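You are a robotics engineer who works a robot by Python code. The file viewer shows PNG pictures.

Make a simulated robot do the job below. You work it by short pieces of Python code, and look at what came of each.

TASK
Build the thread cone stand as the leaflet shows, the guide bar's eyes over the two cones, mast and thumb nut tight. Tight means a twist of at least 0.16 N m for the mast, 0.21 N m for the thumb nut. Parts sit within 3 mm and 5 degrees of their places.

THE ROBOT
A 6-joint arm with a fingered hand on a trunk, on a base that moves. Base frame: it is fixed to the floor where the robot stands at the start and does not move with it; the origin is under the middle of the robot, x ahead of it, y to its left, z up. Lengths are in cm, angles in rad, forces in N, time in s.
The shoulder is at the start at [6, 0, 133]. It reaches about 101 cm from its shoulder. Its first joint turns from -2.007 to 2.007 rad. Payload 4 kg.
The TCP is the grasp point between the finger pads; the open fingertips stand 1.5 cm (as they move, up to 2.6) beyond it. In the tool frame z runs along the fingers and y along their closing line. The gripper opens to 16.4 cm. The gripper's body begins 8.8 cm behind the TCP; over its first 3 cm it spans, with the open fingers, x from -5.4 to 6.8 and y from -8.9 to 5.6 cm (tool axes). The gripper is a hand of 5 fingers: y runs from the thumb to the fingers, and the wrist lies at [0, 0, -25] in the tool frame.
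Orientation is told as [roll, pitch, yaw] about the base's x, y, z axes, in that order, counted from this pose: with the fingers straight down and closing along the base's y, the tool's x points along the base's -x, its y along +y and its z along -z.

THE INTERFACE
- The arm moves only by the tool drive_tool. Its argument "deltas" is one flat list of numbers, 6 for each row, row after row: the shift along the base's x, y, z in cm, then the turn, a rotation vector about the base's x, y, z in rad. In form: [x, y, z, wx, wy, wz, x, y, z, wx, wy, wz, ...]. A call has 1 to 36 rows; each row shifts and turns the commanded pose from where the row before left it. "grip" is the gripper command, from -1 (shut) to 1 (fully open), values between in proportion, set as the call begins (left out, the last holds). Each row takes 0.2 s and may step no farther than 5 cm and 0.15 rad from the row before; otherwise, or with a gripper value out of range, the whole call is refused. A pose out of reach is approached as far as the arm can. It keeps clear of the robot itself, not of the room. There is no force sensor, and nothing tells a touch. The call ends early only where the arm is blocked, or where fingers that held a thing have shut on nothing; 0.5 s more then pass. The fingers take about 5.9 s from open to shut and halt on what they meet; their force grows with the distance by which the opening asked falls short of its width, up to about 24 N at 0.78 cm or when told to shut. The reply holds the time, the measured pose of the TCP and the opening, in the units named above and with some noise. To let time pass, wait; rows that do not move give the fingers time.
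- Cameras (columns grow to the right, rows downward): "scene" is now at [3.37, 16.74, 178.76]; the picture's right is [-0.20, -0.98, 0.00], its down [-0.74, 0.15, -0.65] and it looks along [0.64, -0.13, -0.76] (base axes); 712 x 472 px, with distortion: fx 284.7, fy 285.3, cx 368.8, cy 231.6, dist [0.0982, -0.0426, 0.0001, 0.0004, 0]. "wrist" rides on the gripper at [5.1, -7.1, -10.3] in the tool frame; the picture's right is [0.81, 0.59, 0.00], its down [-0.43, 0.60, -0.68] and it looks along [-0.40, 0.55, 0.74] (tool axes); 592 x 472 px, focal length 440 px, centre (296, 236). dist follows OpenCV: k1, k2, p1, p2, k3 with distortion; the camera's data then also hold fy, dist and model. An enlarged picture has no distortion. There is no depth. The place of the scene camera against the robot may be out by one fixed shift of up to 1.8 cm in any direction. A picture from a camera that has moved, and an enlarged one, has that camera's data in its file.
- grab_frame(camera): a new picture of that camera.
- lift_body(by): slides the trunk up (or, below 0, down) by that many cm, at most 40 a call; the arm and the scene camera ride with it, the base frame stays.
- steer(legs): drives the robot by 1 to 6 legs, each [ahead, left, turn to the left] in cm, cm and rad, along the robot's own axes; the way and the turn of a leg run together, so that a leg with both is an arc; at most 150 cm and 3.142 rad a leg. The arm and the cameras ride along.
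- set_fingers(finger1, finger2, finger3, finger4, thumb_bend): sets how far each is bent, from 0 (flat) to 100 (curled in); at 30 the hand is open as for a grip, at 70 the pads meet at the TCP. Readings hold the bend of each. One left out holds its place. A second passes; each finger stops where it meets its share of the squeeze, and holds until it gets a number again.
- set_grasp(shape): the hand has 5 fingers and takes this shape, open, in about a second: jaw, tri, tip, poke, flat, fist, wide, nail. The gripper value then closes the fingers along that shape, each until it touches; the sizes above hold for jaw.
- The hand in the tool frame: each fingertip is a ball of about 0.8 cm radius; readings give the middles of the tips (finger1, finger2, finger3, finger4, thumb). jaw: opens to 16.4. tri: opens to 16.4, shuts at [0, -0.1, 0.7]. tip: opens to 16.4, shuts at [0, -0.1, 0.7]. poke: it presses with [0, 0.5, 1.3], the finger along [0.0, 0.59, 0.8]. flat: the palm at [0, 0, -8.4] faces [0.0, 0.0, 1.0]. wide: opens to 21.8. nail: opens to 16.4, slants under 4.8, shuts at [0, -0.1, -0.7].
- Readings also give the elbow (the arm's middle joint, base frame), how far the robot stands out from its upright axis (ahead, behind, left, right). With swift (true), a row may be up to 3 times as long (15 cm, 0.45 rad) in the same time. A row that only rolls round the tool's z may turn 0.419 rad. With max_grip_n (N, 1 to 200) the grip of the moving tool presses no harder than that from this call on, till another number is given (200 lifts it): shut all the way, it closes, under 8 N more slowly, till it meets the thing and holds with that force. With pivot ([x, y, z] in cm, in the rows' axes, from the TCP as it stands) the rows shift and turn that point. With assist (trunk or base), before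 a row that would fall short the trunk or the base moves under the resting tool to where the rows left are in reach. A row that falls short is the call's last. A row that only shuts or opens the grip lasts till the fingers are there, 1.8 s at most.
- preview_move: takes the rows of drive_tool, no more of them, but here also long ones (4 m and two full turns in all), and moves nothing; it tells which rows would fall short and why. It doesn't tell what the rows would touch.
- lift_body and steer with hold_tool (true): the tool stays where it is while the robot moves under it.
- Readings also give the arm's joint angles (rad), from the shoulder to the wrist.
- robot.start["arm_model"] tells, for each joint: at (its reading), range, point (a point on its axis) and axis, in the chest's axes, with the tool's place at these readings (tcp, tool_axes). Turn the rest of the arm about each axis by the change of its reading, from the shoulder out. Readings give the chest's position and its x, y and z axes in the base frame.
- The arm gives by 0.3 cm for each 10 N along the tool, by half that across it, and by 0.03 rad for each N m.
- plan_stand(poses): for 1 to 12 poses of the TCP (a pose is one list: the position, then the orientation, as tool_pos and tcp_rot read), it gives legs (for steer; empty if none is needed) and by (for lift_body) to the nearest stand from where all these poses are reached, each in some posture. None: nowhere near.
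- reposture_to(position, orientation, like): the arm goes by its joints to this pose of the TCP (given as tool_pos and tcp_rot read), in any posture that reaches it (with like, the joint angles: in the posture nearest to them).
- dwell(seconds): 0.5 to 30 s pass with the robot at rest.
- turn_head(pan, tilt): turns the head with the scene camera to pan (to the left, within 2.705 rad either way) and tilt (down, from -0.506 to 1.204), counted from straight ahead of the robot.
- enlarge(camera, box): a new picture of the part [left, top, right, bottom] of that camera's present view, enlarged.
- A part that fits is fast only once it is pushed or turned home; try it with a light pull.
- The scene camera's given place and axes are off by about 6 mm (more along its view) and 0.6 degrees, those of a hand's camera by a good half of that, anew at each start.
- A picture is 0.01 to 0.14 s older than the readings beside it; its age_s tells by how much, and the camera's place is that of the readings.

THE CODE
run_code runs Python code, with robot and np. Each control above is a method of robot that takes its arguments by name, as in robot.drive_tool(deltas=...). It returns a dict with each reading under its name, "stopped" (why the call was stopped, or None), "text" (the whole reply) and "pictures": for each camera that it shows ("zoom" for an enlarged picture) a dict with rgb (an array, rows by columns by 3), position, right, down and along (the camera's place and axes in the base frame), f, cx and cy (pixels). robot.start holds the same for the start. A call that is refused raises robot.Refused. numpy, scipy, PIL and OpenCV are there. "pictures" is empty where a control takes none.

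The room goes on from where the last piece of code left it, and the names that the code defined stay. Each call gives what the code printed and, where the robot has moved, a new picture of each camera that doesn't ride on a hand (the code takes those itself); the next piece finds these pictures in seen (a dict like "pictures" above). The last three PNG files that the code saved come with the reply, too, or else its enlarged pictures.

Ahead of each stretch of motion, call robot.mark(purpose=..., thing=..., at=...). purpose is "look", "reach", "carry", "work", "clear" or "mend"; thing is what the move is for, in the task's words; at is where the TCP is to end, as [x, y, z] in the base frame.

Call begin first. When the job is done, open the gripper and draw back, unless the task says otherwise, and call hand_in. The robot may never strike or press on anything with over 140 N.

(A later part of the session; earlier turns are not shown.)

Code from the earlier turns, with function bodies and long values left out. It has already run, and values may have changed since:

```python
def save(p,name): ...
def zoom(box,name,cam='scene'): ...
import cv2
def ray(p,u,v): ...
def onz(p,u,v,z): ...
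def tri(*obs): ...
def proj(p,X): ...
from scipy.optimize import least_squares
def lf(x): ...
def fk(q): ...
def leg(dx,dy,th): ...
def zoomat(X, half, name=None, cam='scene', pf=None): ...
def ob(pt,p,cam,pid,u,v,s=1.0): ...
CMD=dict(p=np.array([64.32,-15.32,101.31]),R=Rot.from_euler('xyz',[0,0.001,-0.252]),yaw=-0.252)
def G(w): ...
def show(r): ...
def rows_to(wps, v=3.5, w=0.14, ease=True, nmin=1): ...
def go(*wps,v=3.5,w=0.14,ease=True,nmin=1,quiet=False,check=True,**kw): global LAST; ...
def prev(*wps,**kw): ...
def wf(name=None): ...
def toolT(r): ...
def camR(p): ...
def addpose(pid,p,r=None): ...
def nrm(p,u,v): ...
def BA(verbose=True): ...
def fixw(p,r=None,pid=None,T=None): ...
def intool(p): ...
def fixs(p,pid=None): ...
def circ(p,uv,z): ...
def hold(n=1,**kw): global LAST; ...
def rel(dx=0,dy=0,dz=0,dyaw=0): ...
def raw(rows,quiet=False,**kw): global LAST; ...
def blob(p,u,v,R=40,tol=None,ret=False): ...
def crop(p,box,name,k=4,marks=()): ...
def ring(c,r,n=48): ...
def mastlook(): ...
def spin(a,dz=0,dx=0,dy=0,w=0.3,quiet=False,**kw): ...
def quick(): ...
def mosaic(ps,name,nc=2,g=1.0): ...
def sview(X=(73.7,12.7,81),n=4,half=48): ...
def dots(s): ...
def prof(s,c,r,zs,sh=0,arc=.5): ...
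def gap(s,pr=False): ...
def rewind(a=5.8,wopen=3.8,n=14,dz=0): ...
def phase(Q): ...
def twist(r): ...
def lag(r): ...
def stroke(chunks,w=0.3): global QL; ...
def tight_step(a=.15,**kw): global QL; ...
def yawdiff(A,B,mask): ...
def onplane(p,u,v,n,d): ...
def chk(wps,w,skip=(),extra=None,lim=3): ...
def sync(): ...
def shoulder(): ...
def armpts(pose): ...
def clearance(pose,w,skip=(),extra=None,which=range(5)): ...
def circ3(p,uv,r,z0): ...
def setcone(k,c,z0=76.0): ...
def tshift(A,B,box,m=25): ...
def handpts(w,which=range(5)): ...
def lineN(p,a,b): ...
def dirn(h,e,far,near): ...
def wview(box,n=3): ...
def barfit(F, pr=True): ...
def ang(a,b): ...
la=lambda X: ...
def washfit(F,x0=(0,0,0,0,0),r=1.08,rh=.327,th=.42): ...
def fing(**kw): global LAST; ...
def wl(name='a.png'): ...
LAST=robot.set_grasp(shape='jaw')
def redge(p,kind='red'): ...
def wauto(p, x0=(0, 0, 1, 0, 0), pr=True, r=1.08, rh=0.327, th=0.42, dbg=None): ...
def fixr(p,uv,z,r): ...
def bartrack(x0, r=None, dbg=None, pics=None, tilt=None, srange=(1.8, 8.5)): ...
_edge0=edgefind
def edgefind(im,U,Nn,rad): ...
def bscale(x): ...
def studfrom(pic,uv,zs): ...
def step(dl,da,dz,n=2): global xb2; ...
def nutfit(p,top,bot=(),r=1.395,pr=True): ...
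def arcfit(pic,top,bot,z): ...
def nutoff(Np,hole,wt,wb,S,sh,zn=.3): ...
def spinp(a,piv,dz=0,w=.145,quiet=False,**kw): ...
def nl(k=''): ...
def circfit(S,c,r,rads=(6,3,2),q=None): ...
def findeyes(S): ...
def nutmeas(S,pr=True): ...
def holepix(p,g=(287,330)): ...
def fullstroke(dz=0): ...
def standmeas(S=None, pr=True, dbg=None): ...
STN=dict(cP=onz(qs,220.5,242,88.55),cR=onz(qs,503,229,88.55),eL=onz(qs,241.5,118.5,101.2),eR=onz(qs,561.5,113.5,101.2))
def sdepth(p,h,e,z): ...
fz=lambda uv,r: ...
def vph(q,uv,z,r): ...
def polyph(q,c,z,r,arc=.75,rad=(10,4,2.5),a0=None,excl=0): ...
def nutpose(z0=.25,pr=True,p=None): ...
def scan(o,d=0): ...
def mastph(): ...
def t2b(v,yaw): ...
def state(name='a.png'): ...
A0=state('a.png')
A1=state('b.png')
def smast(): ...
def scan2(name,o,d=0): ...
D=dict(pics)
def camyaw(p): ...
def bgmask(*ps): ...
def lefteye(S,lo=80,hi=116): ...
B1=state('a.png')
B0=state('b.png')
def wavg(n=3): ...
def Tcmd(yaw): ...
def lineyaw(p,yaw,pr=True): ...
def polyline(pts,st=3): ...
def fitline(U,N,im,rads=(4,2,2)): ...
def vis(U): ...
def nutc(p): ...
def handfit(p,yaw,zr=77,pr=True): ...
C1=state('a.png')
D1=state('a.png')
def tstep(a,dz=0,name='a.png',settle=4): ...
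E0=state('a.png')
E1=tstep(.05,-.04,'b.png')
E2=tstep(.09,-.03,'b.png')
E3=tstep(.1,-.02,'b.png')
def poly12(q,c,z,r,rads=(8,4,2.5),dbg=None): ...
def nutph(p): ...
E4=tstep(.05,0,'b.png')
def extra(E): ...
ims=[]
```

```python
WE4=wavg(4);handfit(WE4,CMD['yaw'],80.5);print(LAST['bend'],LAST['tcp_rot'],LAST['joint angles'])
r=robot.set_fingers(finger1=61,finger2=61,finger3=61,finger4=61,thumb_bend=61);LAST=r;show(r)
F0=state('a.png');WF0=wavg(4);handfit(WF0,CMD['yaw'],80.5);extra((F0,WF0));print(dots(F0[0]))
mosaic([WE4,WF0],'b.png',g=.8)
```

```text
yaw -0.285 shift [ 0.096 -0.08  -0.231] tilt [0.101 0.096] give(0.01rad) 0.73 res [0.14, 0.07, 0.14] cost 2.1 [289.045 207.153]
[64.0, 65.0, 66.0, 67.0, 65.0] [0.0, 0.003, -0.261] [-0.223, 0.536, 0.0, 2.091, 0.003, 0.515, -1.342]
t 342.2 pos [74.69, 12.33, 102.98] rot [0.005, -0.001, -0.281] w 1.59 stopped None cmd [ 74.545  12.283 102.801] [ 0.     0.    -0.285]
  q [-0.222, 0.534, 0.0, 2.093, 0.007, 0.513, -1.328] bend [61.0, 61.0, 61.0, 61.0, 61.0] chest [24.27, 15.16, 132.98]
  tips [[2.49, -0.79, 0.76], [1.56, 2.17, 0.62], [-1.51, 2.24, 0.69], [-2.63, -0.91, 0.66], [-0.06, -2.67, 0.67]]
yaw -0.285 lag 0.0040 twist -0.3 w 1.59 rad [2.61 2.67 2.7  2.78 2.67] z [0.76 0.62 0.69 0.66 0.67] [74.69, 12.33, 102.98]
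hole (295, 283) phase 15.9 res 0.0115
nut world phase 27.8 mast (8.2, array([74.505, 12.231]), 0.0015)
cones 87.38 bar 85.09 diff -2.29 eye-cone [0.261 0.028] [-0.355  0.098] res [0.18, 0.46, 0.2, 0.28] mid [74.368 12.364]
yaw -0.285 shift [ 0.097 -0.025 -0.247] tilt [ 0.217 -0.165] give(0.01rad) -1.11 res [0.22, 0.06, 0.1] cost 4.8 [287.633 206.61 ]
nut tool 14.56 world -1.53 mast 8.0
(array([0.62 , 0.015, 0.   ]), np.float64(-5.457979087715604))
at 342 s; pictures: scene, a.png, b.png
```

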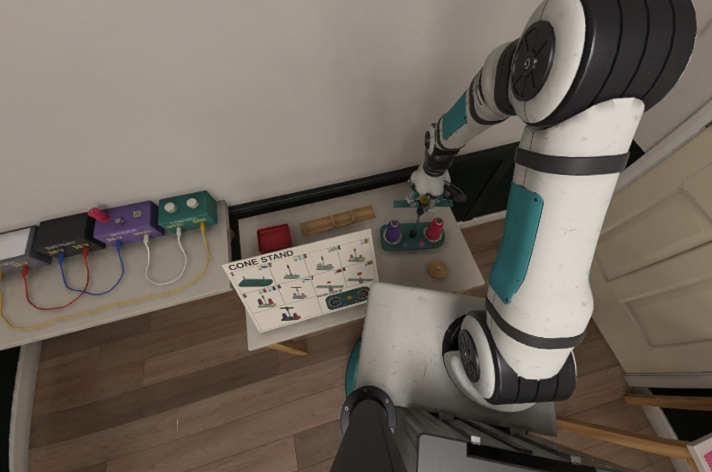

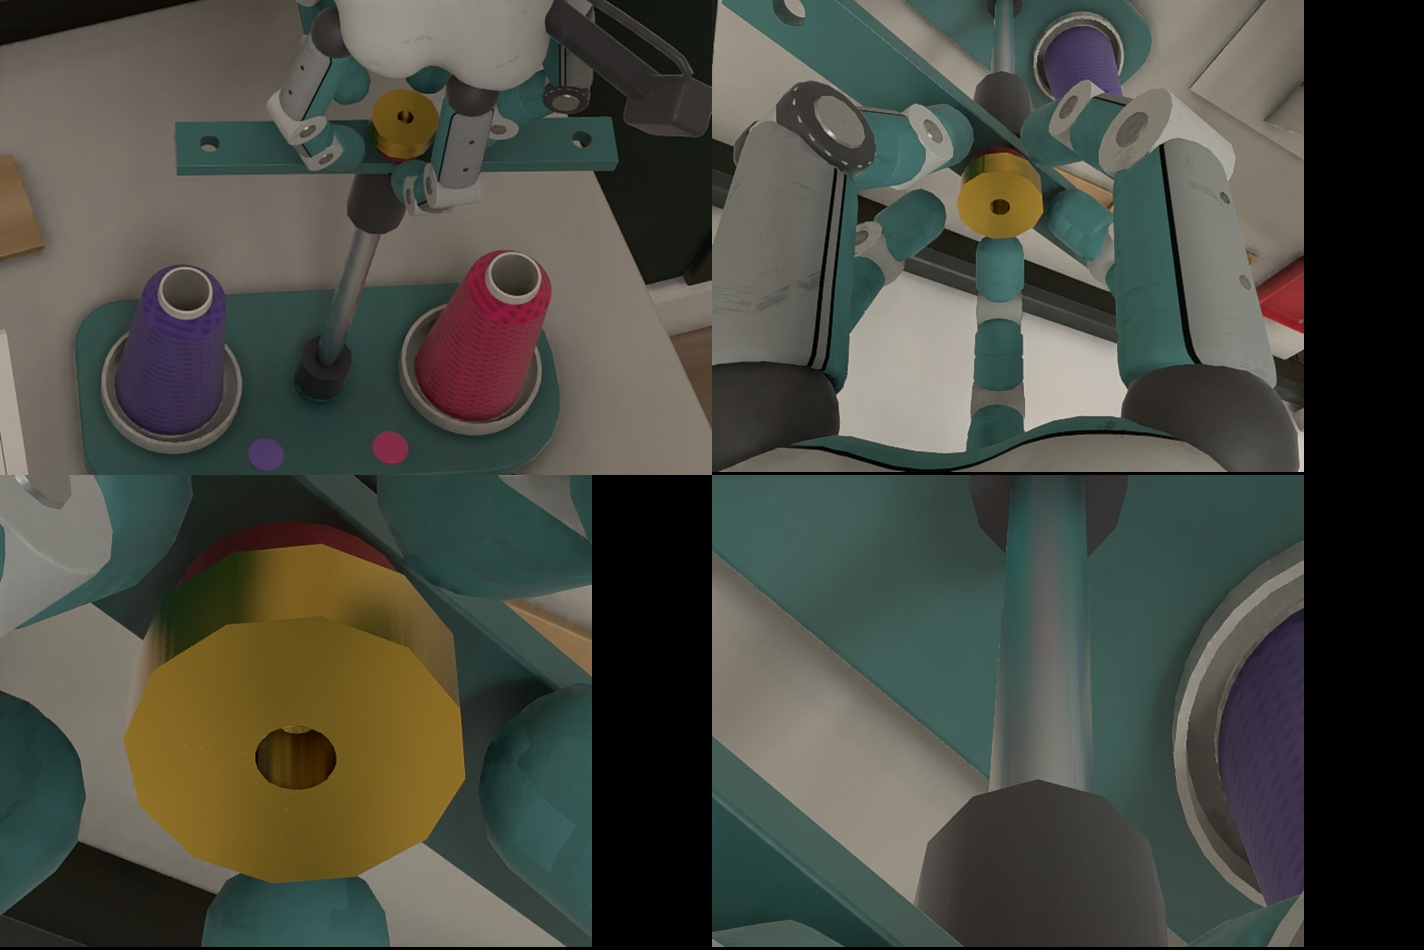

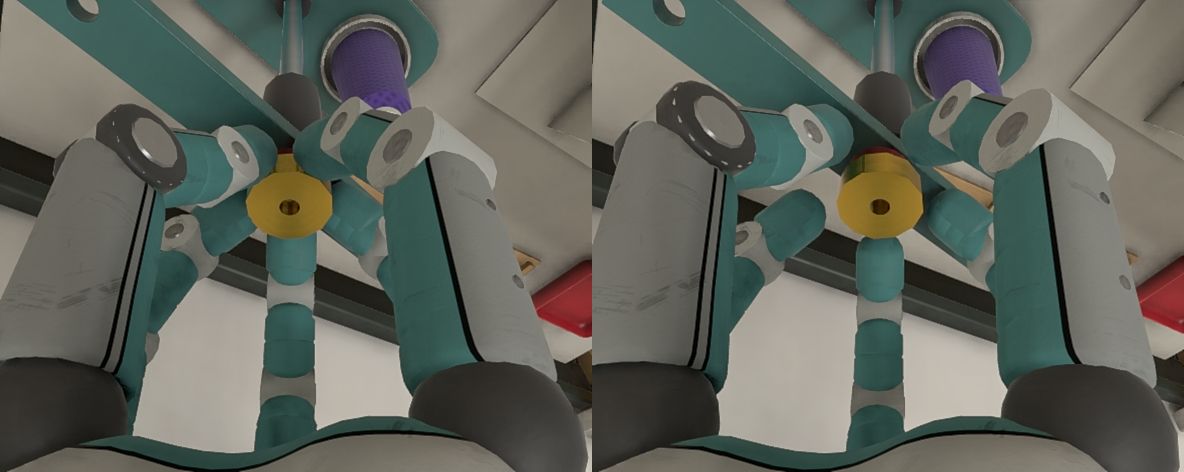

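```python
robot.mark(purpose='mend',thing='guide bar',at=[74.4,12.35,101.7])
n=18;s=np.diff(np.sin(np.linspace(-np.pi/2,np.pi/2,n+1)))/2
rows=[[-.15*k,0,0,0,0,-.12*k] for k in s];rows[0][2]=.15;rows[1][2]=.1
r=raw(rows,grip=G(14.4))
WG=wavg(3);SG=sview((73.9,13,94),half=48);standmeas(SG)
mosaic([SG,WG],'a.png',g=.75)
```

```text
t 346.1 pos [74.52, 12.22, 103.2] rot [0.002, 0.005, -0.393] w 14.27 stopped None cmd [ 74.395  12.283 103.051] [ 0.     0.    -0.405]
  q [-0.223, 0.527, 0.0, 2.096, 0.009, 0.52, -1.213] bend [35.0, 35.0, 35.0, 35.0, 35.0] chest [24.27, 15.16, 132.98]
  tips [[7.61, -2.48, 0.67], [4.7, 6.41, 0.68], [-4.7, 6.41, 0.59], [-7.56, -2.47, 0.76], [0.02, -7.98, 0.6]]
cones 87.27 bar 85.11 diff -2.16 eye-cone [0.269 0.388] [-0.344  0.108] res [0.4, 0.48, 0.77, 0.32] mid [74.384 12.361]
at 346 s; pictures: scene, a.png
```

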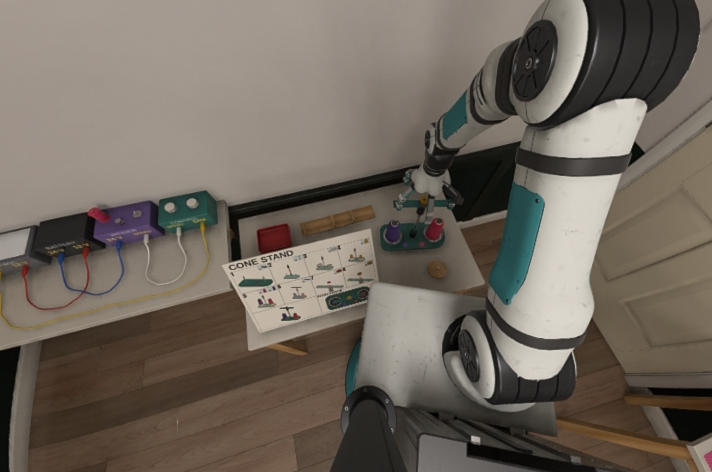

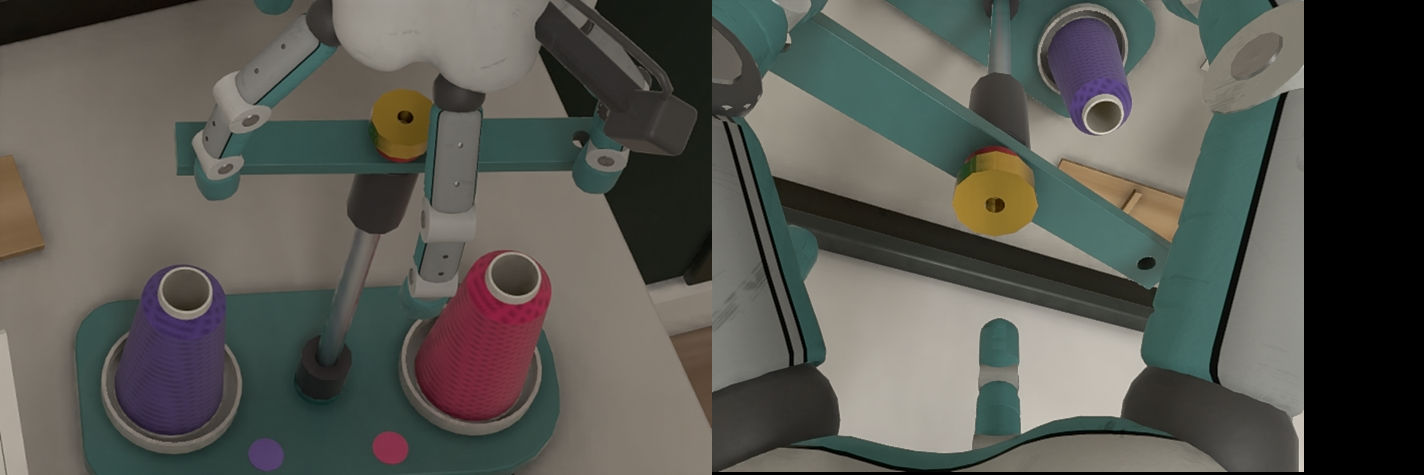

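```python
def baredge(S,a0=85.1,pr=True):
    q=fixs(S);im=cv2.GaussianBlur(np.array(S['rgb'],float),(0,0),.8);c=np.array([74.33,12.43,101.2]);a=np.radians(a0);t=np.array([np.cos(a),np.sin(a),0]);n=np.array([t[1],-t[0],0])
    s=np.r_[np.linspace(8.9,8.1,10),np.linspace(5,1.6,34),np.linspace(-3.6,-6,24)];U=proj(q,c+1.0*n+np.outer(s,t));d=U[-1]-U[0];d/=np.linalg.norm(d)
    U=fitline(U,[np.array([-d[1],d[0]])],im,(9,3,2));A=onz(q,*U[0],101.2);B=onz(q,*U[-1],101.2)
    return ang(A,B),round(float((A+(B-A)*8.9/14.9-c)@n),3)
print(baredge(SG),baredge(F0[0]),dots(SG))
q=intool(WG);hc=nutc(WG);pz=wview([228,135,348,255],2);ph,c,rr,e=nutph(pz);zn=-11+11.2*1.395/rr;print('nut tool z',zn,'centre',onz(q,*hc,zn))
im=cv2.GaussianBlur(np.array(WG['rgb'],float),(0,0),.8);T=np.array(LAST['fingertips'])
U,N=polyline([(65,72),(238,174)],2);U2,_=polyline([(326,226),(415,280)],2);U=fitline(np.r_[U,U2],N,im,(5,3,2))
for zn_ in(zn,.25):
    A=onz(q,*U[0],zn_+1.75);B=onz(q,*U[-1],zn_+1.75);t=(B-A)/np.linalg.norm(B-A);n=np.cross(t,[0,0,1]);cn=onz(q,*hc,zn_);print('z',zn_,'half width',(A-cn)@n,'tips across',(T-cn)@n,'along',(T-cn)@t)
```

```text
(85.1, 1.067) (85.09, 1.065) (array([0.62 , 0.016, 0.   ]), np.float64(-5.443489998759229))
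nut tool z 0.19382095949400835 centre [-0.103 -0.058  0.194]
z 0.19382095949400835 half width -1.0095133746176492 tips across [ 8.084  2.608 -6.346 -6.37   2.527] along [ 0.039  7.623  4.764 -4.566 -7.509]
z 0.25 half width -1.0088639333737597 tips across [ 8.122  2.646 -6.309 -6.333  2.564] along [ 0.014  7.598  4.739 -4.59  -7.534]
at 346 s; pictures: 1342_zoom.png, 1343_zoom.png
```

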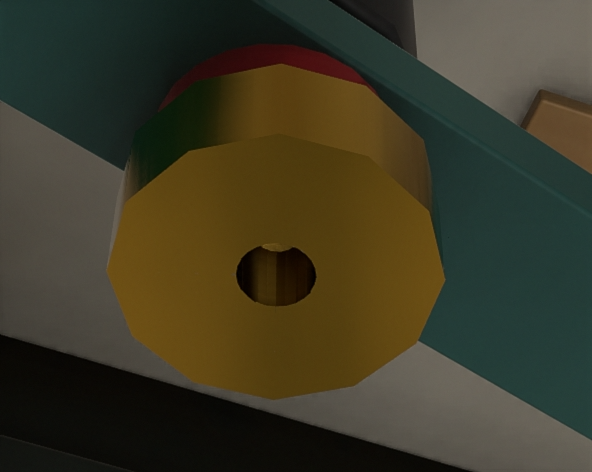

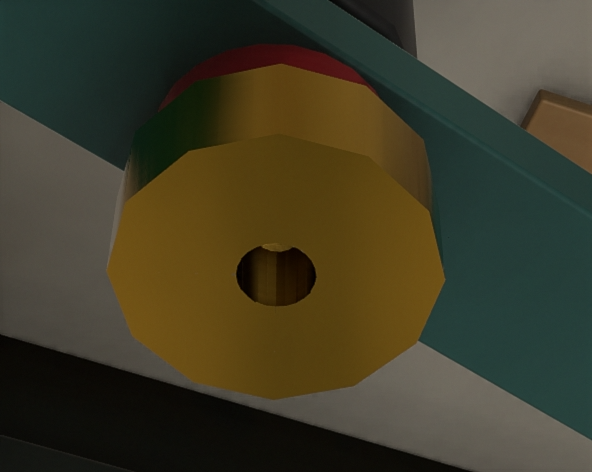

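```python
def nudgelook(name='a.png'):
    S=sview((73.9,13,94),half=48);W=wavg(2);pz=wview([228,135,348,255],2);ph=None
    print('yaw %.3f lag %.4f'%(CMD['yaw'],lag(LAST)),'bar',baredge(S),'dots',dots(S),'mast',smast()[0],'thumb',LAST['fingertips'][4]);standmeas(S)
    mosaic([S,W],name,g=.75);return S,W
r=raw([[0,0,-.3,0,0,.005],[0,0,-.55,0,0,.012],[0,0,-.5,0,0,.018],[0,0,-.2,0,0,.025],[0,0,0,0,0,.02],[0,0,0,0,0,.012],[0,0,0,0,0,.008]],quiet=True)
N1=nudgelook()
```

```text
yaw -0.305 lag -0.0020 bar (85.22, 1.092) dots (array([0.603, 0.015, 0.   ]), np.float64(-5.468422593406403)) mast (8.3, array([74.335, 12.334]), 0.0033) thumb [0.02, -7.98, 0.6]
cones 87.38 bar 85.22 diff -2.16 eye-cone [0.274 0.021] [-0.308  0.089] res [0.16, 0.56, 0.25, 0.42] mid [74.372 12.361]
at 348 s; pictures: scene, a.png
```

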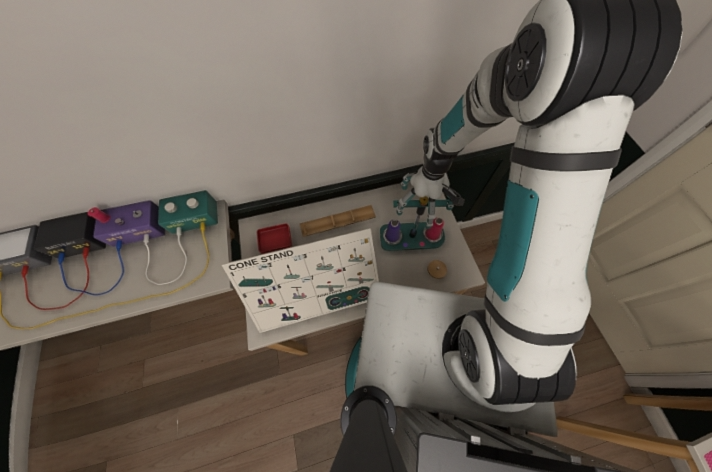

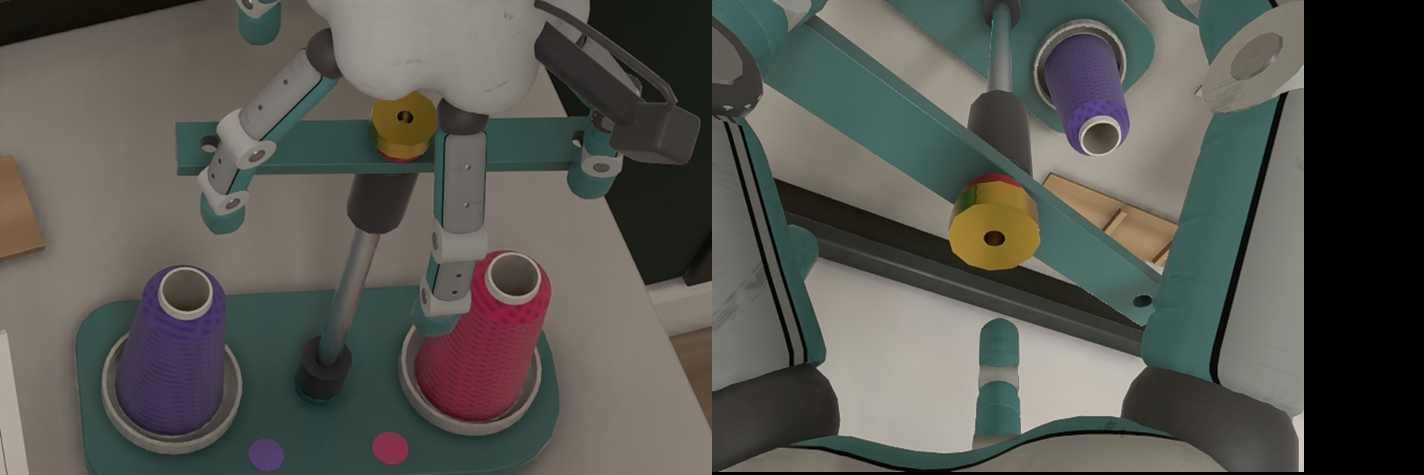

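```python
r=raw([[0,0,0,0,0,.011]]*2,quiet=True)
N2=nudgelook()
```

```text
yaw -0.283 lag -0.0070 bar (85.45, 1.102) dots (array([0.633, 0.005, 0.   ]), np.float64(-5.503659211060442)) mast (8.4, array([74.338, 12.334]), 0.0019) thumb [0.02, -8.06, 0.65]
cones 87.29 bar 85.38 diff -1.91 eye-cone [0.225 0.022] [-0.291  0.069] res [0.24, 0.31, 0.23, 0.61] mid [74.383 12.36 ]
at 349 s; pictures: scene, a.png
```

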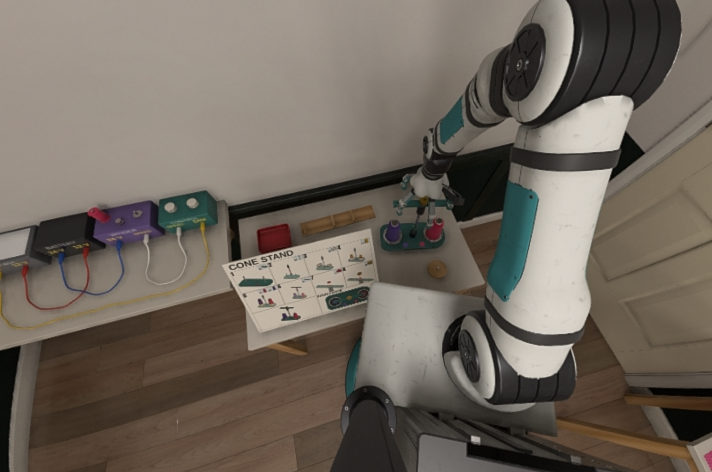

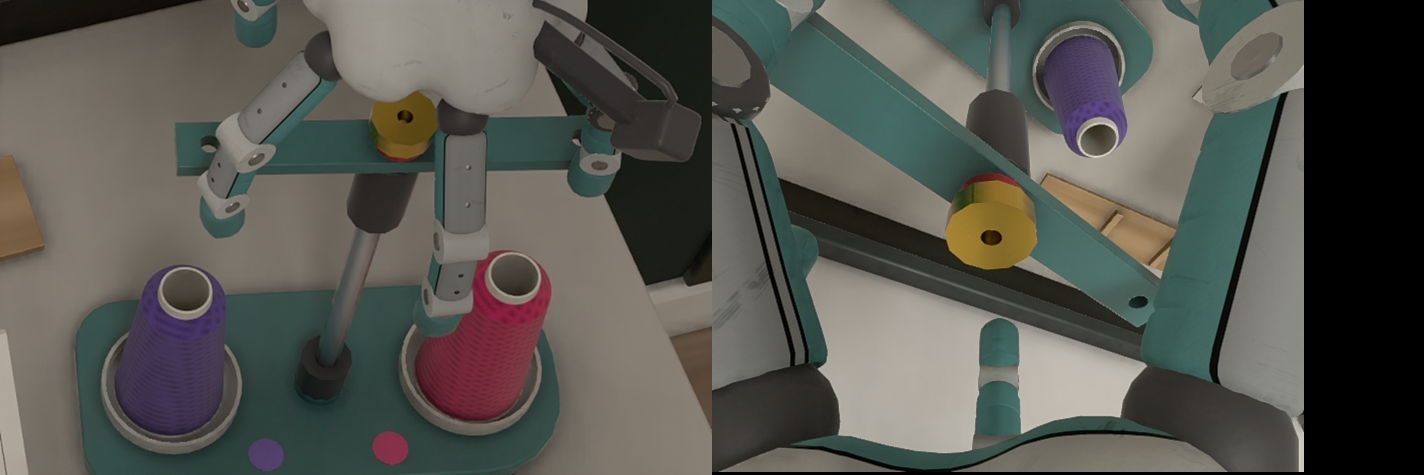

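```python
robot.mark(purpose='clear',thing='guide bar',at=[74.4,12.35,104.3])
r=raw([[0,0,0,0,0,-.05],[0,0,.6,0,0,-.03],[0,0,1.2,0,0,0],[0,0,.8,0,0,0]],quiet=True)
N3=nudgelook();print(mastph(),lefteye(N3[0]))
```

```text
yaw -0.363 lag 0.0060 bar (85.34, 1.078) dots (array([0.629, 0.016, 0.   ]), np.float64(-5.437728669013371)) mast (8.2, array([74.316, 12.345]), 0.0017) thumb [-0.03, -8.01, 0.63]
cones 87.11 bar 83.85 diff -3.26 eye-cone [0.595 0.119] [-0.297  0.062] res [0.61, 0.21, 0.64, 0.37] mid [74.387 12.365]
(8.5, array([74.52 , 12.242]), 0.0016) (82.34, 0.71)
at 350 s; pictures: scene, a.png
```

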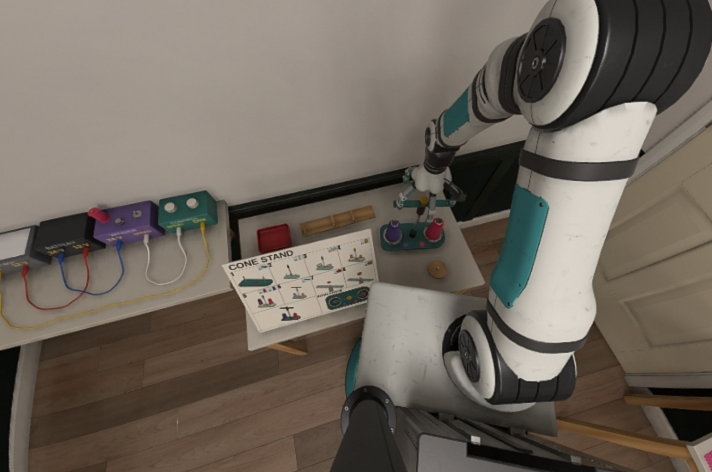

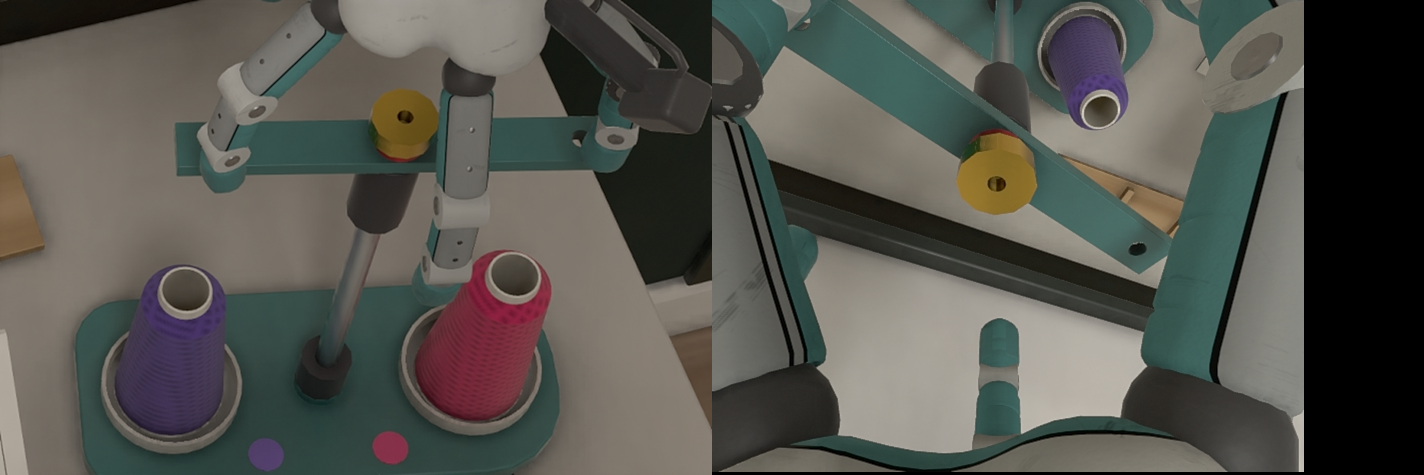

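```python
def nutbar(pzs,W,zn,hc0):
    q=intool(W);c=onz(q,*hc0,zn);c,e=circfit(W,c,.33,(4,2,2),q=q);out=[]
    for p in pzs:
        ph,cc,rr,e=poly12(intool(p),c,zn,1.395,(10,6,5));out.append(ph)
    im=cv2.GaussianBlur(np.array(W['rgb'],float),(0,0),.8);return np.array(out),c,im,q,rr,e
def wedge(im,q,segs,z):
    Us=[polyline(s,1.5) for s in segs];U=np.vstack([u for u,n in Us]);a,b=U[0],U[-1];t=(b-a)/np.linalg.norm(b-a);U=a+np.outer((U-a)@t,t)
    U=fitline(U,[np.array([-t[1],t[0]])],im,(6,3,2));A=onz(q,*U[0],z);B=onz(q,*U[-1],z);return np.degrees(np.arctan2(*(B-A)[[1,0]]))
ph,c,im,q,rr,e=nutbar([pz],WG,.19,(283,205));b=wedge(im,q,[[(70,75),(236,173)],[(328,227),(415,280)]],1.94);print('before: nut',ph,rr,e,'bar',b,'diff',(ph-b)%30)
pzs=[wview([226,114,346,234],2) for i in range(3)];W3=wavg(4)
ph,c,im,q,rr,e=nutbar(pzs,W3,1.24,(284,184));b=wedge(im,q,[[(80,52),(242,160)],[(324,207),(420,269)]],2.99);print('after: nut',ph,rr,e,'bar',b,'diff',(ph-b)%30)
ph,c,im,q,rr,e=nutbar([F0[2]],WF0,-.06,(287.6,206.6));print('F0 nut',ph,rr,e)
print([smast()[0][0] for i in range(4)])
for S_ in(F0[0],SG,N1[0],N2[0],N3[0]): print(baredge(S_),polyph(fixs(S_),(74.35,12.35),95.5,1.28,arc=1.1,rad=(5,3,2))[0],round(dots(S_)[1],2))
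mosaic([pz,pzs[0],WG,W3],'a.png',g=.7)
```

```text
before: nut [7.794] 1.3945191400707664 0.0011838384471594132 bar 72.16584911029962 diff [25.628]
after: nut [9.908 9.902 9.908] 1.3840761248093094 0.00125454766297739 bar 74.37950413066821 diff [25.529 25.523 25.528]
F0 nut [14.557] 1.3942852129674546 0.001051755377934116
[8.2, 8.2, 8.2, 8.2]
(85.09, 1.065) 8.1 -5.46
(85.1, 1.067) 8.3 -5.44
(85.22, 1.092) 8.2 -5.47
(85.45, 1.102) 7.9 -5.5
(85.34, 1.078) 8.3 -5.44
at 350 s; pictures: a.png
```

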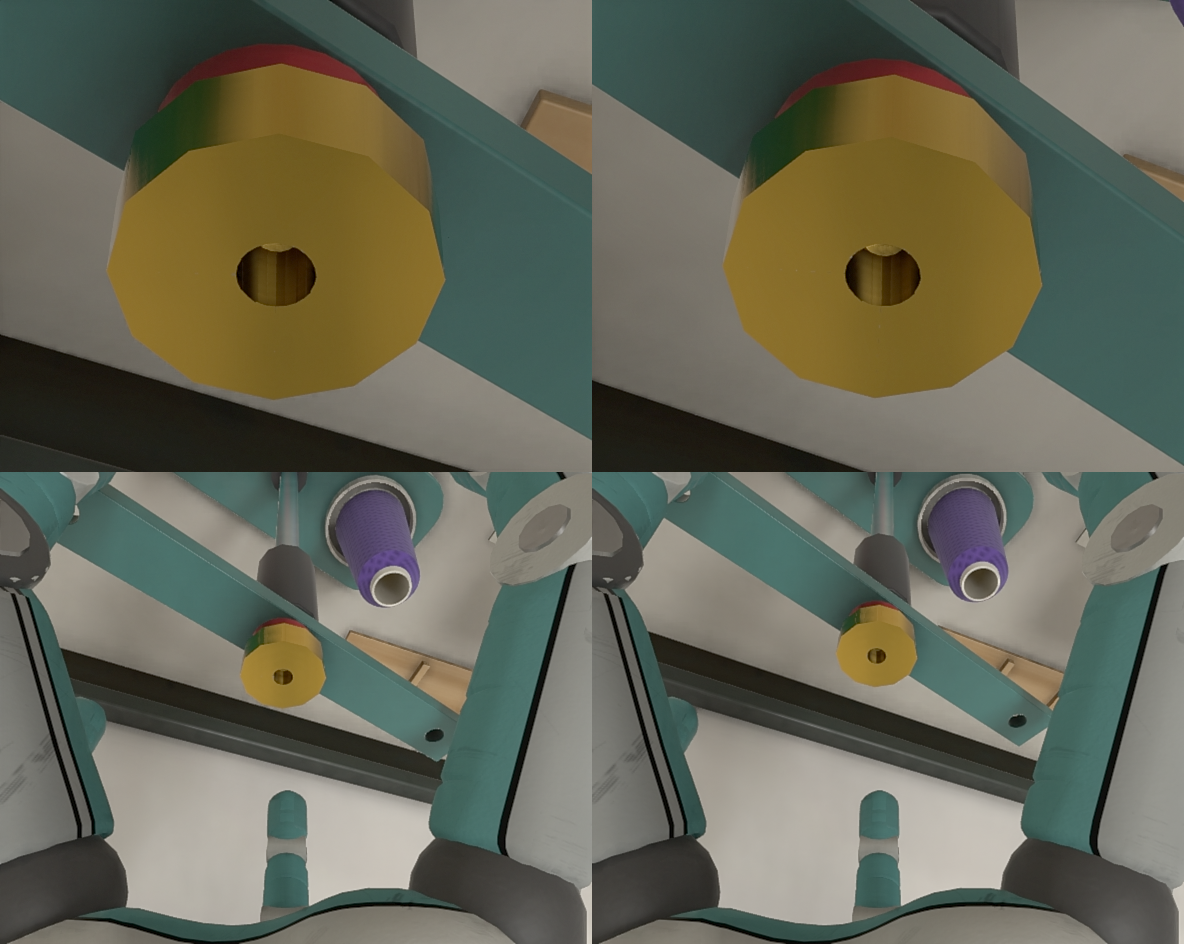

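```python
robot.mark(purpose='mend',thing='thumb nut and mast',at=[74.45,12.33,103.05])
n=18;s=np.diff(np.sin(np.linspace(-np.pi/2,np.pi/2,n+1)))/2
d=np.array([74.5,12.28,102.87])-CMD['p'];dy=0.0-CMD['yaw']
r=raw([[*(d*k),0,0,dy*k] for k in s],grip=G(3.5),max_grip_n=22)
STN['eL']=np.array([74.96,20.17,101.2]);STN['eR']=np.array([73.7,4.69,101.2])
H0=state('a.png');WH0=wavg(3);handfit(WH0,CMD['yaw'],80.5);extra((H0,WH0));print(nutph(H0[2]))
```

```text
t 353.7 pos [74.66, 12.25, 103.02] rot [-0.001, 0.004, 0.006] w 3.5 stopped None cmd [ 74.5   12.28 102.87] [0. 0. 0.]
  q [-0.223, 0.534, 0.0, 2.093, -0.002, 0.517, -1.606] bend [61.0, 61.0, 62.0, 61.0, 62.0] chest [24.19, 15.14, 132.92]
  tips [[2.44, -0.82, 0.59], [1.5, 2.06, 0.68], [-1.54, 2.07, 0.72], [-2.38, -0.82, 0.62], [-0.03, -2.66, 0.72]]
yaw -0.000 lag 0.0060 twist 0.1 w 3.50 rad [2.57 2.55 2.58 2.52 2.66] z [0.59 0.68 0.72 0.62 0.72] [74.66, 12.25, 103.02]
hole (303, 286) phase 30.0 res 0.0112
nut world phase 0.0 mast (8.5, array([74.448, 12.236]), 0.0013)
cones 87.37 bar 85.34 diff -2.03 eye-cone [0.221 0.036] [-0.33   0.084] res [0.2, 0.41, 0.22, 0.33] mid [74.373 12.366]
yaw -0.000 shift [ 0.042 -0.133 -0.115] tilt [-0.135  0.218] give(0.01rad) -0.98 res [0.06, 0.06, 0.25] cost 6.6 [289.202 207.414]
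nut tool 0.67 world -1.23 mast 8.3
(np.float64(0.6723713030215622), array([0.009, 0.18 ]), np.float64(1.4213259489251524), np.float64(0.0010329553162582439))
at 354 s; pictures: scene, a.png
```

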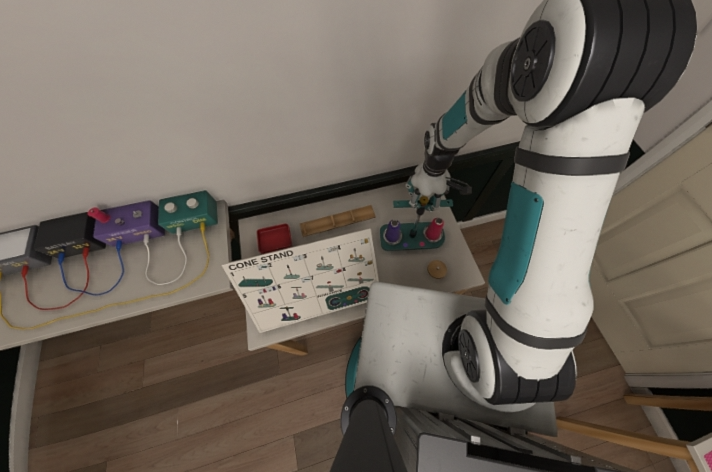

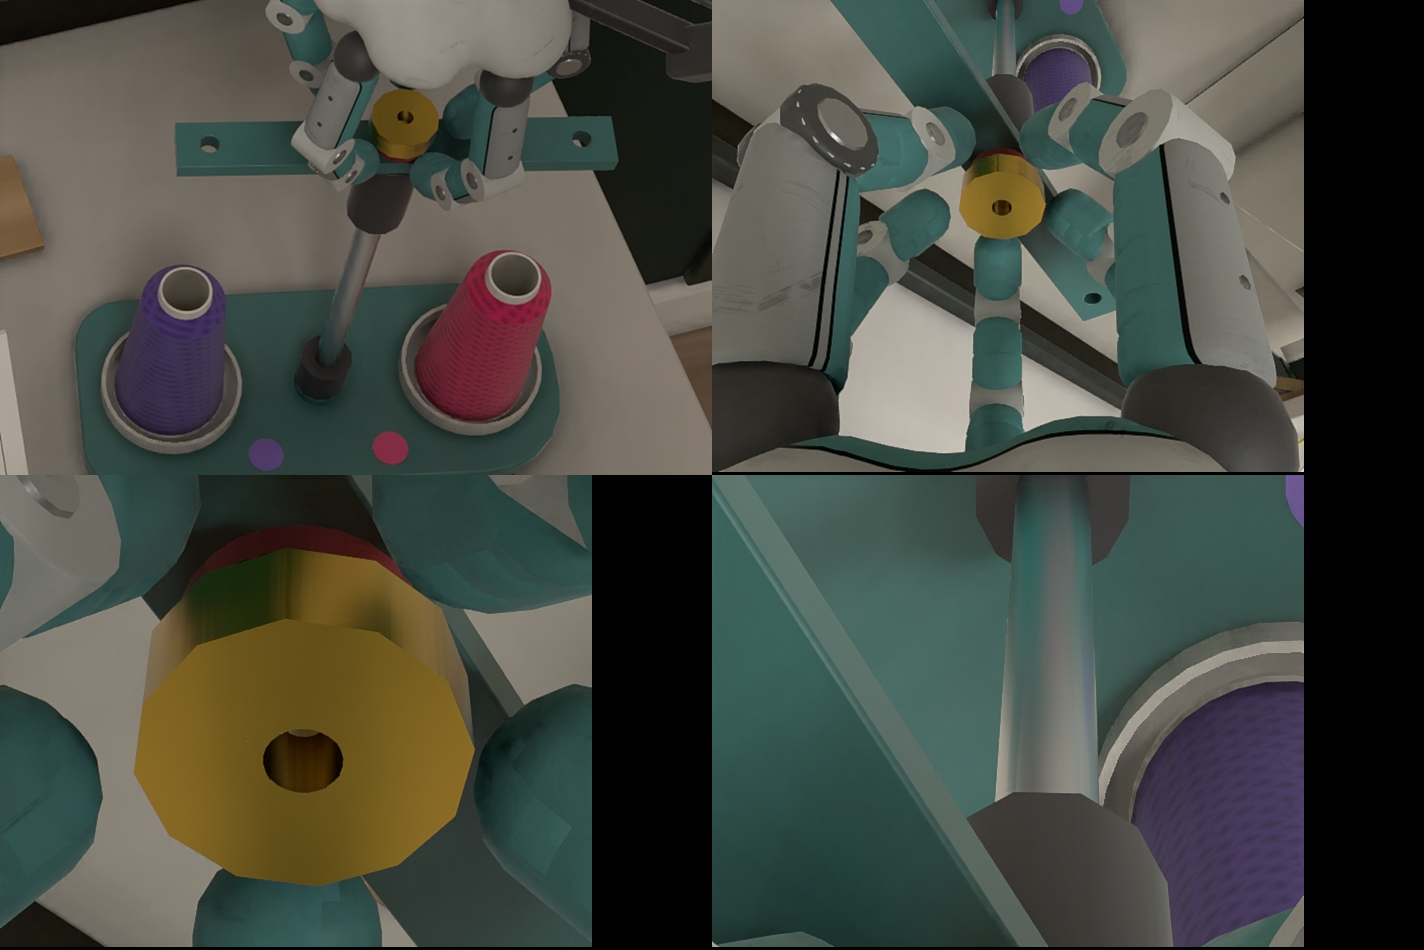

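```python
robot.mark(purpose='work',thing='thumb nut and mast',at=[74.4,12.35,103.0])
r=raw([[-.06,.04,0,0,0,0]]+[[0]*6]*3+[[0,0,-.015,0,0,-.06]]*4+[[0]*6]*4,grip=-1,max_grip_n=22,quiet=True)
St=state('a.png');W=wavg(3);print('dots',dots(St[0]),baredge(St[0]));handfit(W,CMD['yaw'],80.5);H1=(St,W);extra(H1)
```

```text
yaw -0.240 lag 0.0140 twist -3.3 w 2.16 rad [2.05 1.84 1.73 1.57 1.81] z [0.7  0.63 0.58 0.62 0.56] [74.66, 12.24, 102.92]
hole (307, 284) phase 18.2 res 0.0137
nut world phase 28.0 mast (8.2, array([74.502, 12.291]), 0.0014)
cones 87.17 bar 85.12 diff -2.05 eye-cone [0.208 0.063] [-0.346  0.113] res [0.37, 0.21, 0.18, 0.23] mid [74.375 12.363]
dots (array([0.628, 0.016, 0.   ]), np.float64(-5.453705276488313)) (85.1, 1.054)
yaw -0.240 shift [ 0.113 -0.111 -0.201] tilt [0.027 0.511] give(0.01rad) -0.21 res [0.15, 0.07, 0.14] cost 2.8 [290.24  206.828]
nut tool 17.82 world -1.69 mast 8.3
at 357 s; pictures: scene, a.png
```

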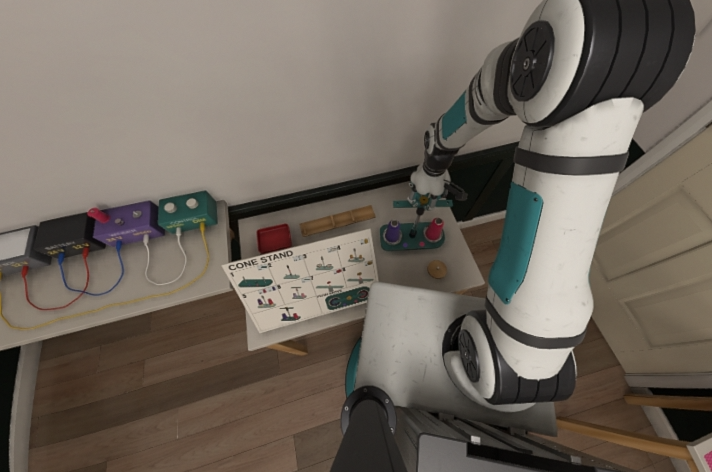

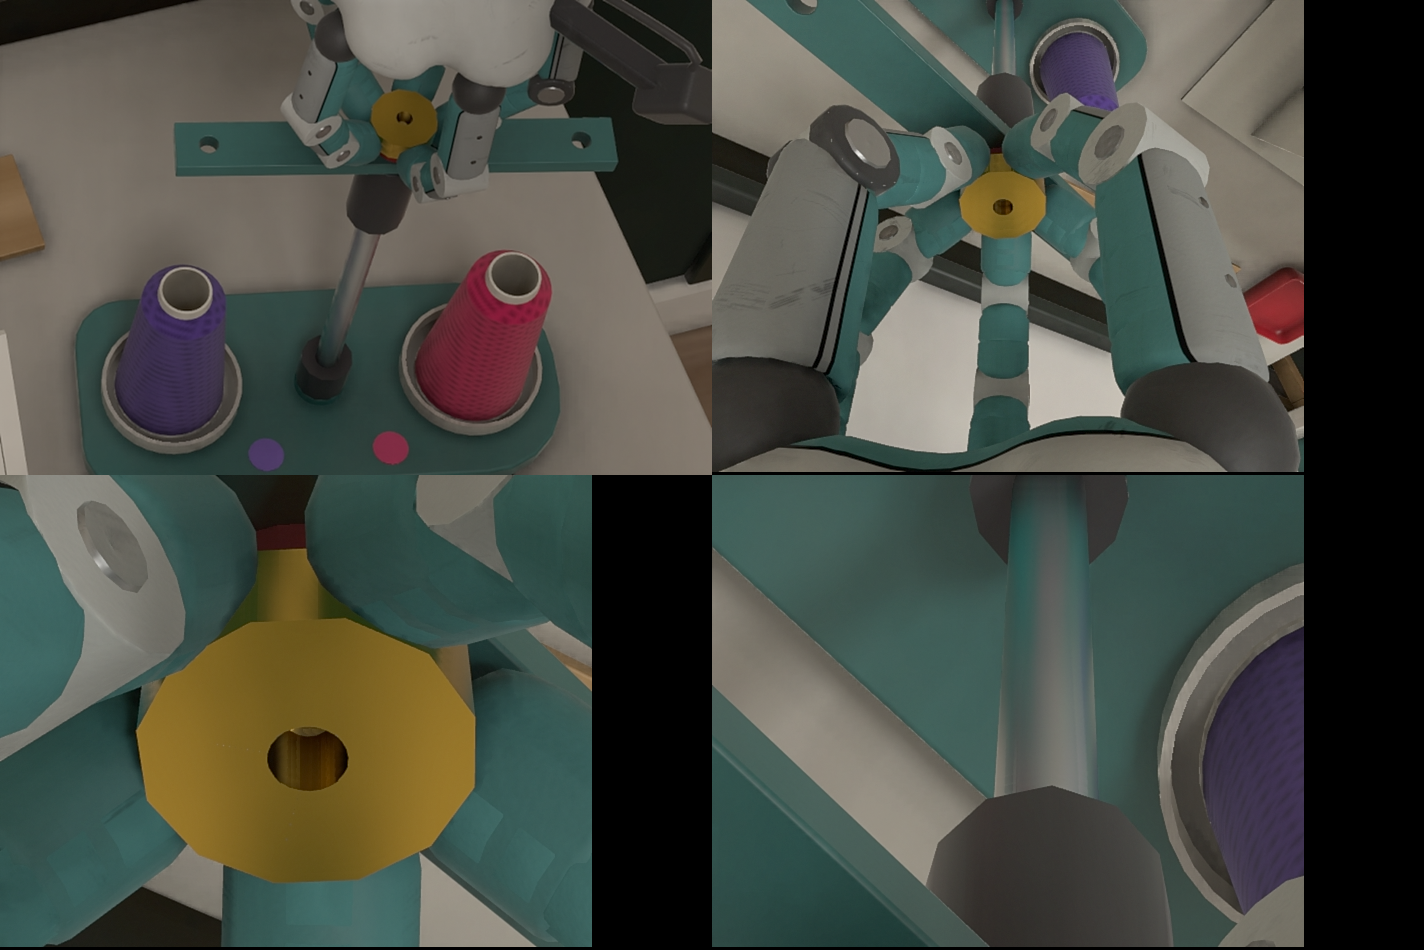

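```python
H2=tstep(.1,-.02,'a.png');extra(H2);print(baredge(H2[0][0]))
```

```text
yaw -0.340 lag 0.0260 twist -3.7 w 2.16 rad [2.05 1.97 1.73 1.58 1.81] z [0.7  0.58 0.58 0.42 0.56] [74.68, 12.21, 102.92]
hole (310, 283) phase 14.1 res 0.0114
nut world phase 26.4 mast (8.3, array([74.489, 12.202]), 0.0015)
cones 87.35 bar 84.82 diff -2.53 eye-cone [0.267 0.047] [-0.417  0.112] res [0.18, 0.36, 0.21, 0.23] mid [74.373 12.365]
dots (array([0.625, 0.017, 0.   ]), np.float64(-5.476521261672032)) [-0.227, 0.536, 0.0, 2.089, -0.012, 0.518, -1.271]
yaw -0.340 shift [ 0.176 -0.086 -0.28 ] tilt [-0.629  0.352] give(0.01rad) 0.92 res [0.07, 0.06, 0.13] cost 2.3 [290.517 206.459]
nut tool 13.78 world -2.74 mast 8.3
(85.05, 1.072)
at 359 s; pictures: scene, a.png
```

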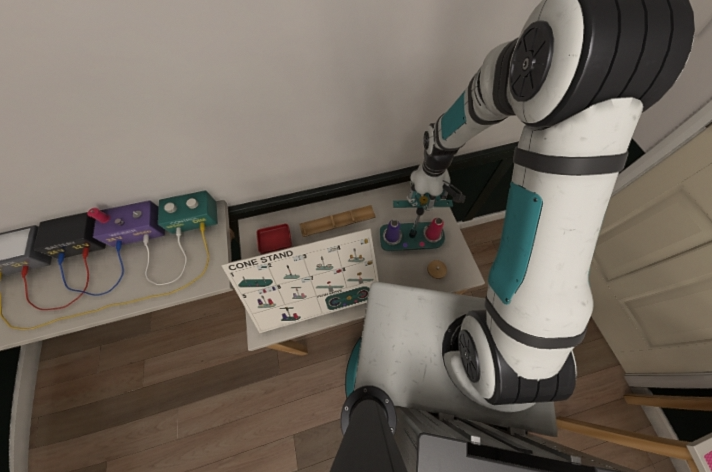

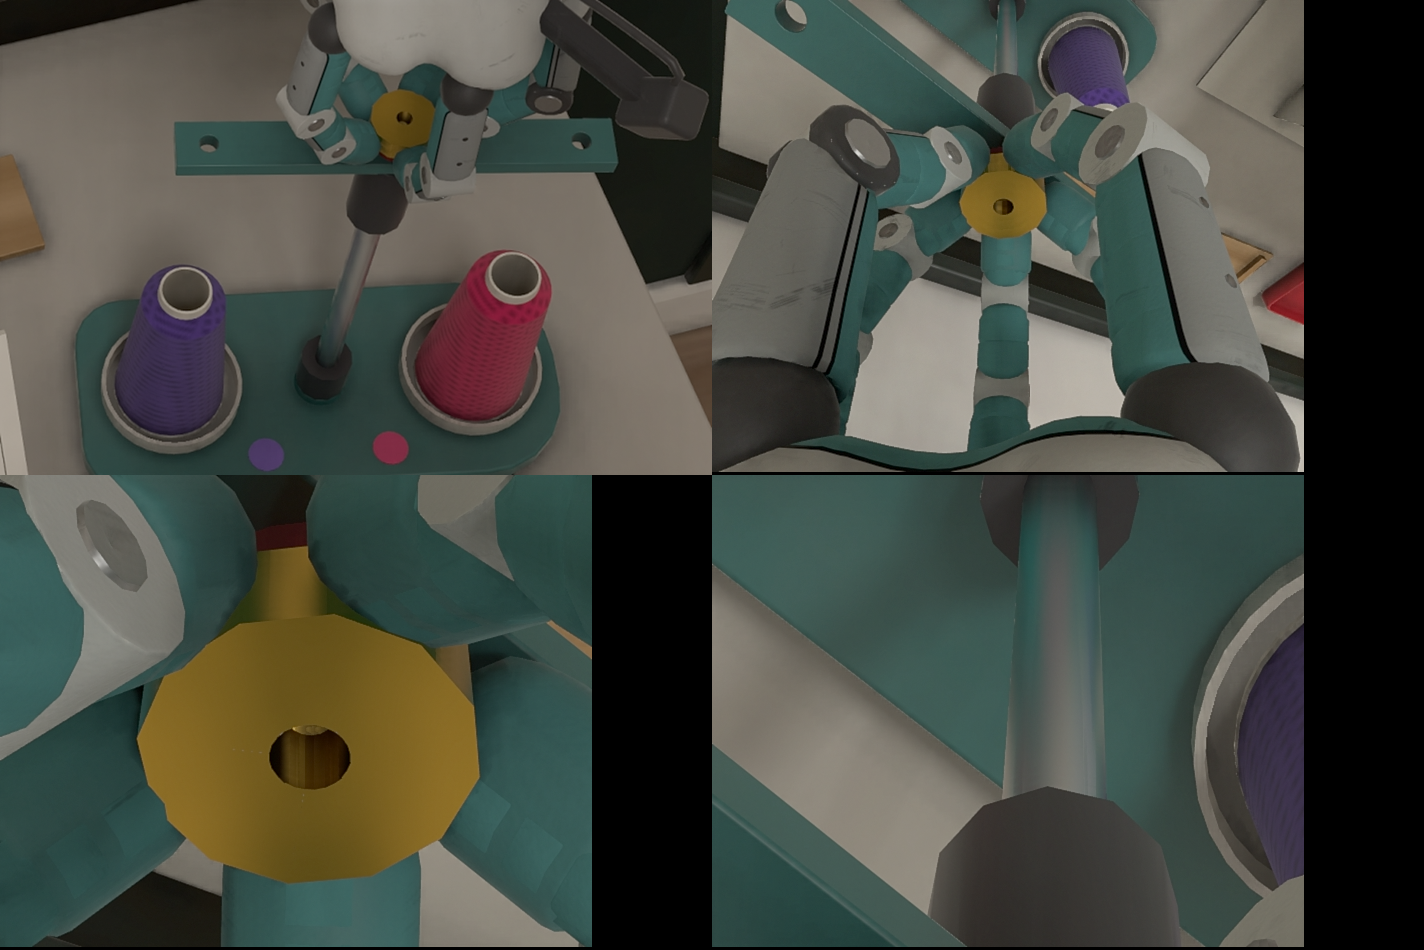

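```python
robot.mark(purpose='clear',thing='thumb nut',at=[69,0,119])
p0=CMD['p'].copy();y=CMD['yaw']
rows,e,Re=rows_to(([p0[0],p0[1],107.5,y],[73,9.5,114.5,y],[69,0,119,y]),3.0,.14,True,1)
rows=np.vstack([np.zeros((3,6)),rows]);print(rows.round(2))
pv=robot.preview_move(deltas=[float(round(x,5)) for x in rows.ravel()]);print(pv['text'])
```

```text
[[ 0.    0.    0.    0.    0.    0.  ]
 [ 0.    0.    0.    0.    0.    0.  ]
 [ 0.    0.    0.    0.    0.    0.  ]
 [ 0.    0.    1.33  0.    0.   -0.  ]
 [ 0.    0.    2.67  0.    0.    0.  ]
 [-0.14 -0.26  2.64  0.    0.    0.  ]
 [-0.47 -0.91  2.46  0.    0.    0.  ]
 [-0.67 -1.33  2.21  0.    0.    0.  ]
 [-0.83 -1.79  1.79  0.    0.    0.  ]
 [-0.9  -2.1   1.37  0.    0.    0.  ]
 [-0.95 -2.29  0.98  0.    0.    0.  ]
 [-0.98 -2.41  0.6   0.    0.    0.  ]
 [-0.5  -1.23  0.15  0.    0.    0.  ]]
every row is in reach
fingertips at the last pose, as now bent (base frame): [[67.0, -0.1, 118.6], [68.4, 1.8, 118.6], [70.2, 1.2, 118.6], [70.3, -0.9, 118.7], [68.5, -1.7, 118.6]]
at 359 s; pictures: scene
```

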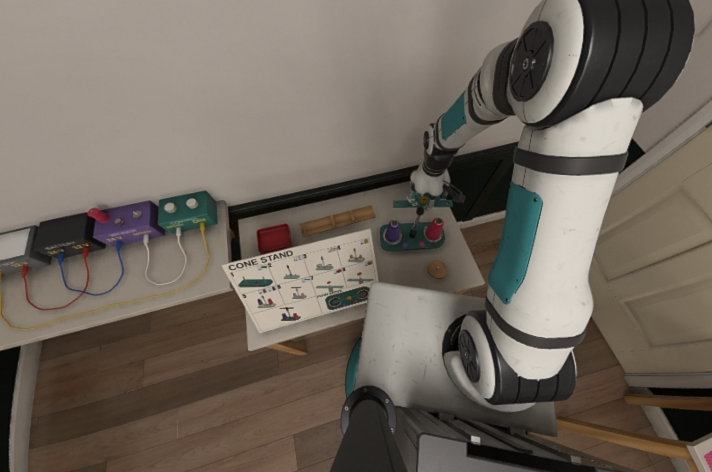

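```python
r=raw([[0]*6]*2,grip=G(3.8),max_grip_n=200,quiet=True);print(r['grip_width'],lag(r))
Wz=wavg(2);handfit(Wz,CMD['yaw'],80.5)
assert r['grip_width']>3.2
r=go([p0[0],p0[1],107.5,y],[73,9.5,114.5,y],[69,0,119,y],v=3.0,grip=G(10))
SF=sview((73.9,13,92),half=56);standmeas(SF);print(baredge(SF),dots(SF),smast()[0])
Stop=sview((74.35,12.35,101),half=20);Sb=sview((74.3,12.4,82),half=42)
Sl=robot.enlarge(camera='scene',box=[215,222,395,342])['pictures']['zoom']
mosaic([SF,Stop,Sb,Sl],'a.png',g=.75)
```

```text
3.96 0.005999999999999783
yaw -0.340 shift [-0.012 -0.022 -0.174] tilt [-0.581  0.299] give(0.01rad) -1.11 res [0.48, 0.03, 0.12] cost 3.8 [285.545 207.262]
t 362.7 pos [69.11, 0.09, 119.19] rot [-0.002, 0.0, -0.332] w 10.0 stopped None cmd [ 69.  -0. 119.] [ 0.    0.   -0.34]
  q [0.079, 0.12, 0.0, 2.157, 0.0, 0.864, -1.569] bend [46.0, 46.0, 46.0, 46.0, 46.0] chest [24.06, 15.04, 132.96]
  tips [[5.44, -1.87, 0.62], [3.33, 4.71, 0.68], [-3.4, 4.76, 0.7], [-5.46, -1.82, 0.71], [-0.02, -5.81, 0.69]]
cones 87.17 bar 85.03 diff -2.14 eye-cone [0.212 0.042] [-0.367  0.094] res [0.66, 0.38, 0.12, 0.28] mid [74.394 12.354]
(85.05, 1.069) (array([ 0.605,  0.016, -0.   ]), np.float64(-5.535216024062423)) (7.6, array([74.316, 12.356]), 0.0032)
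at 363 s; pictures: scene, a.png
```

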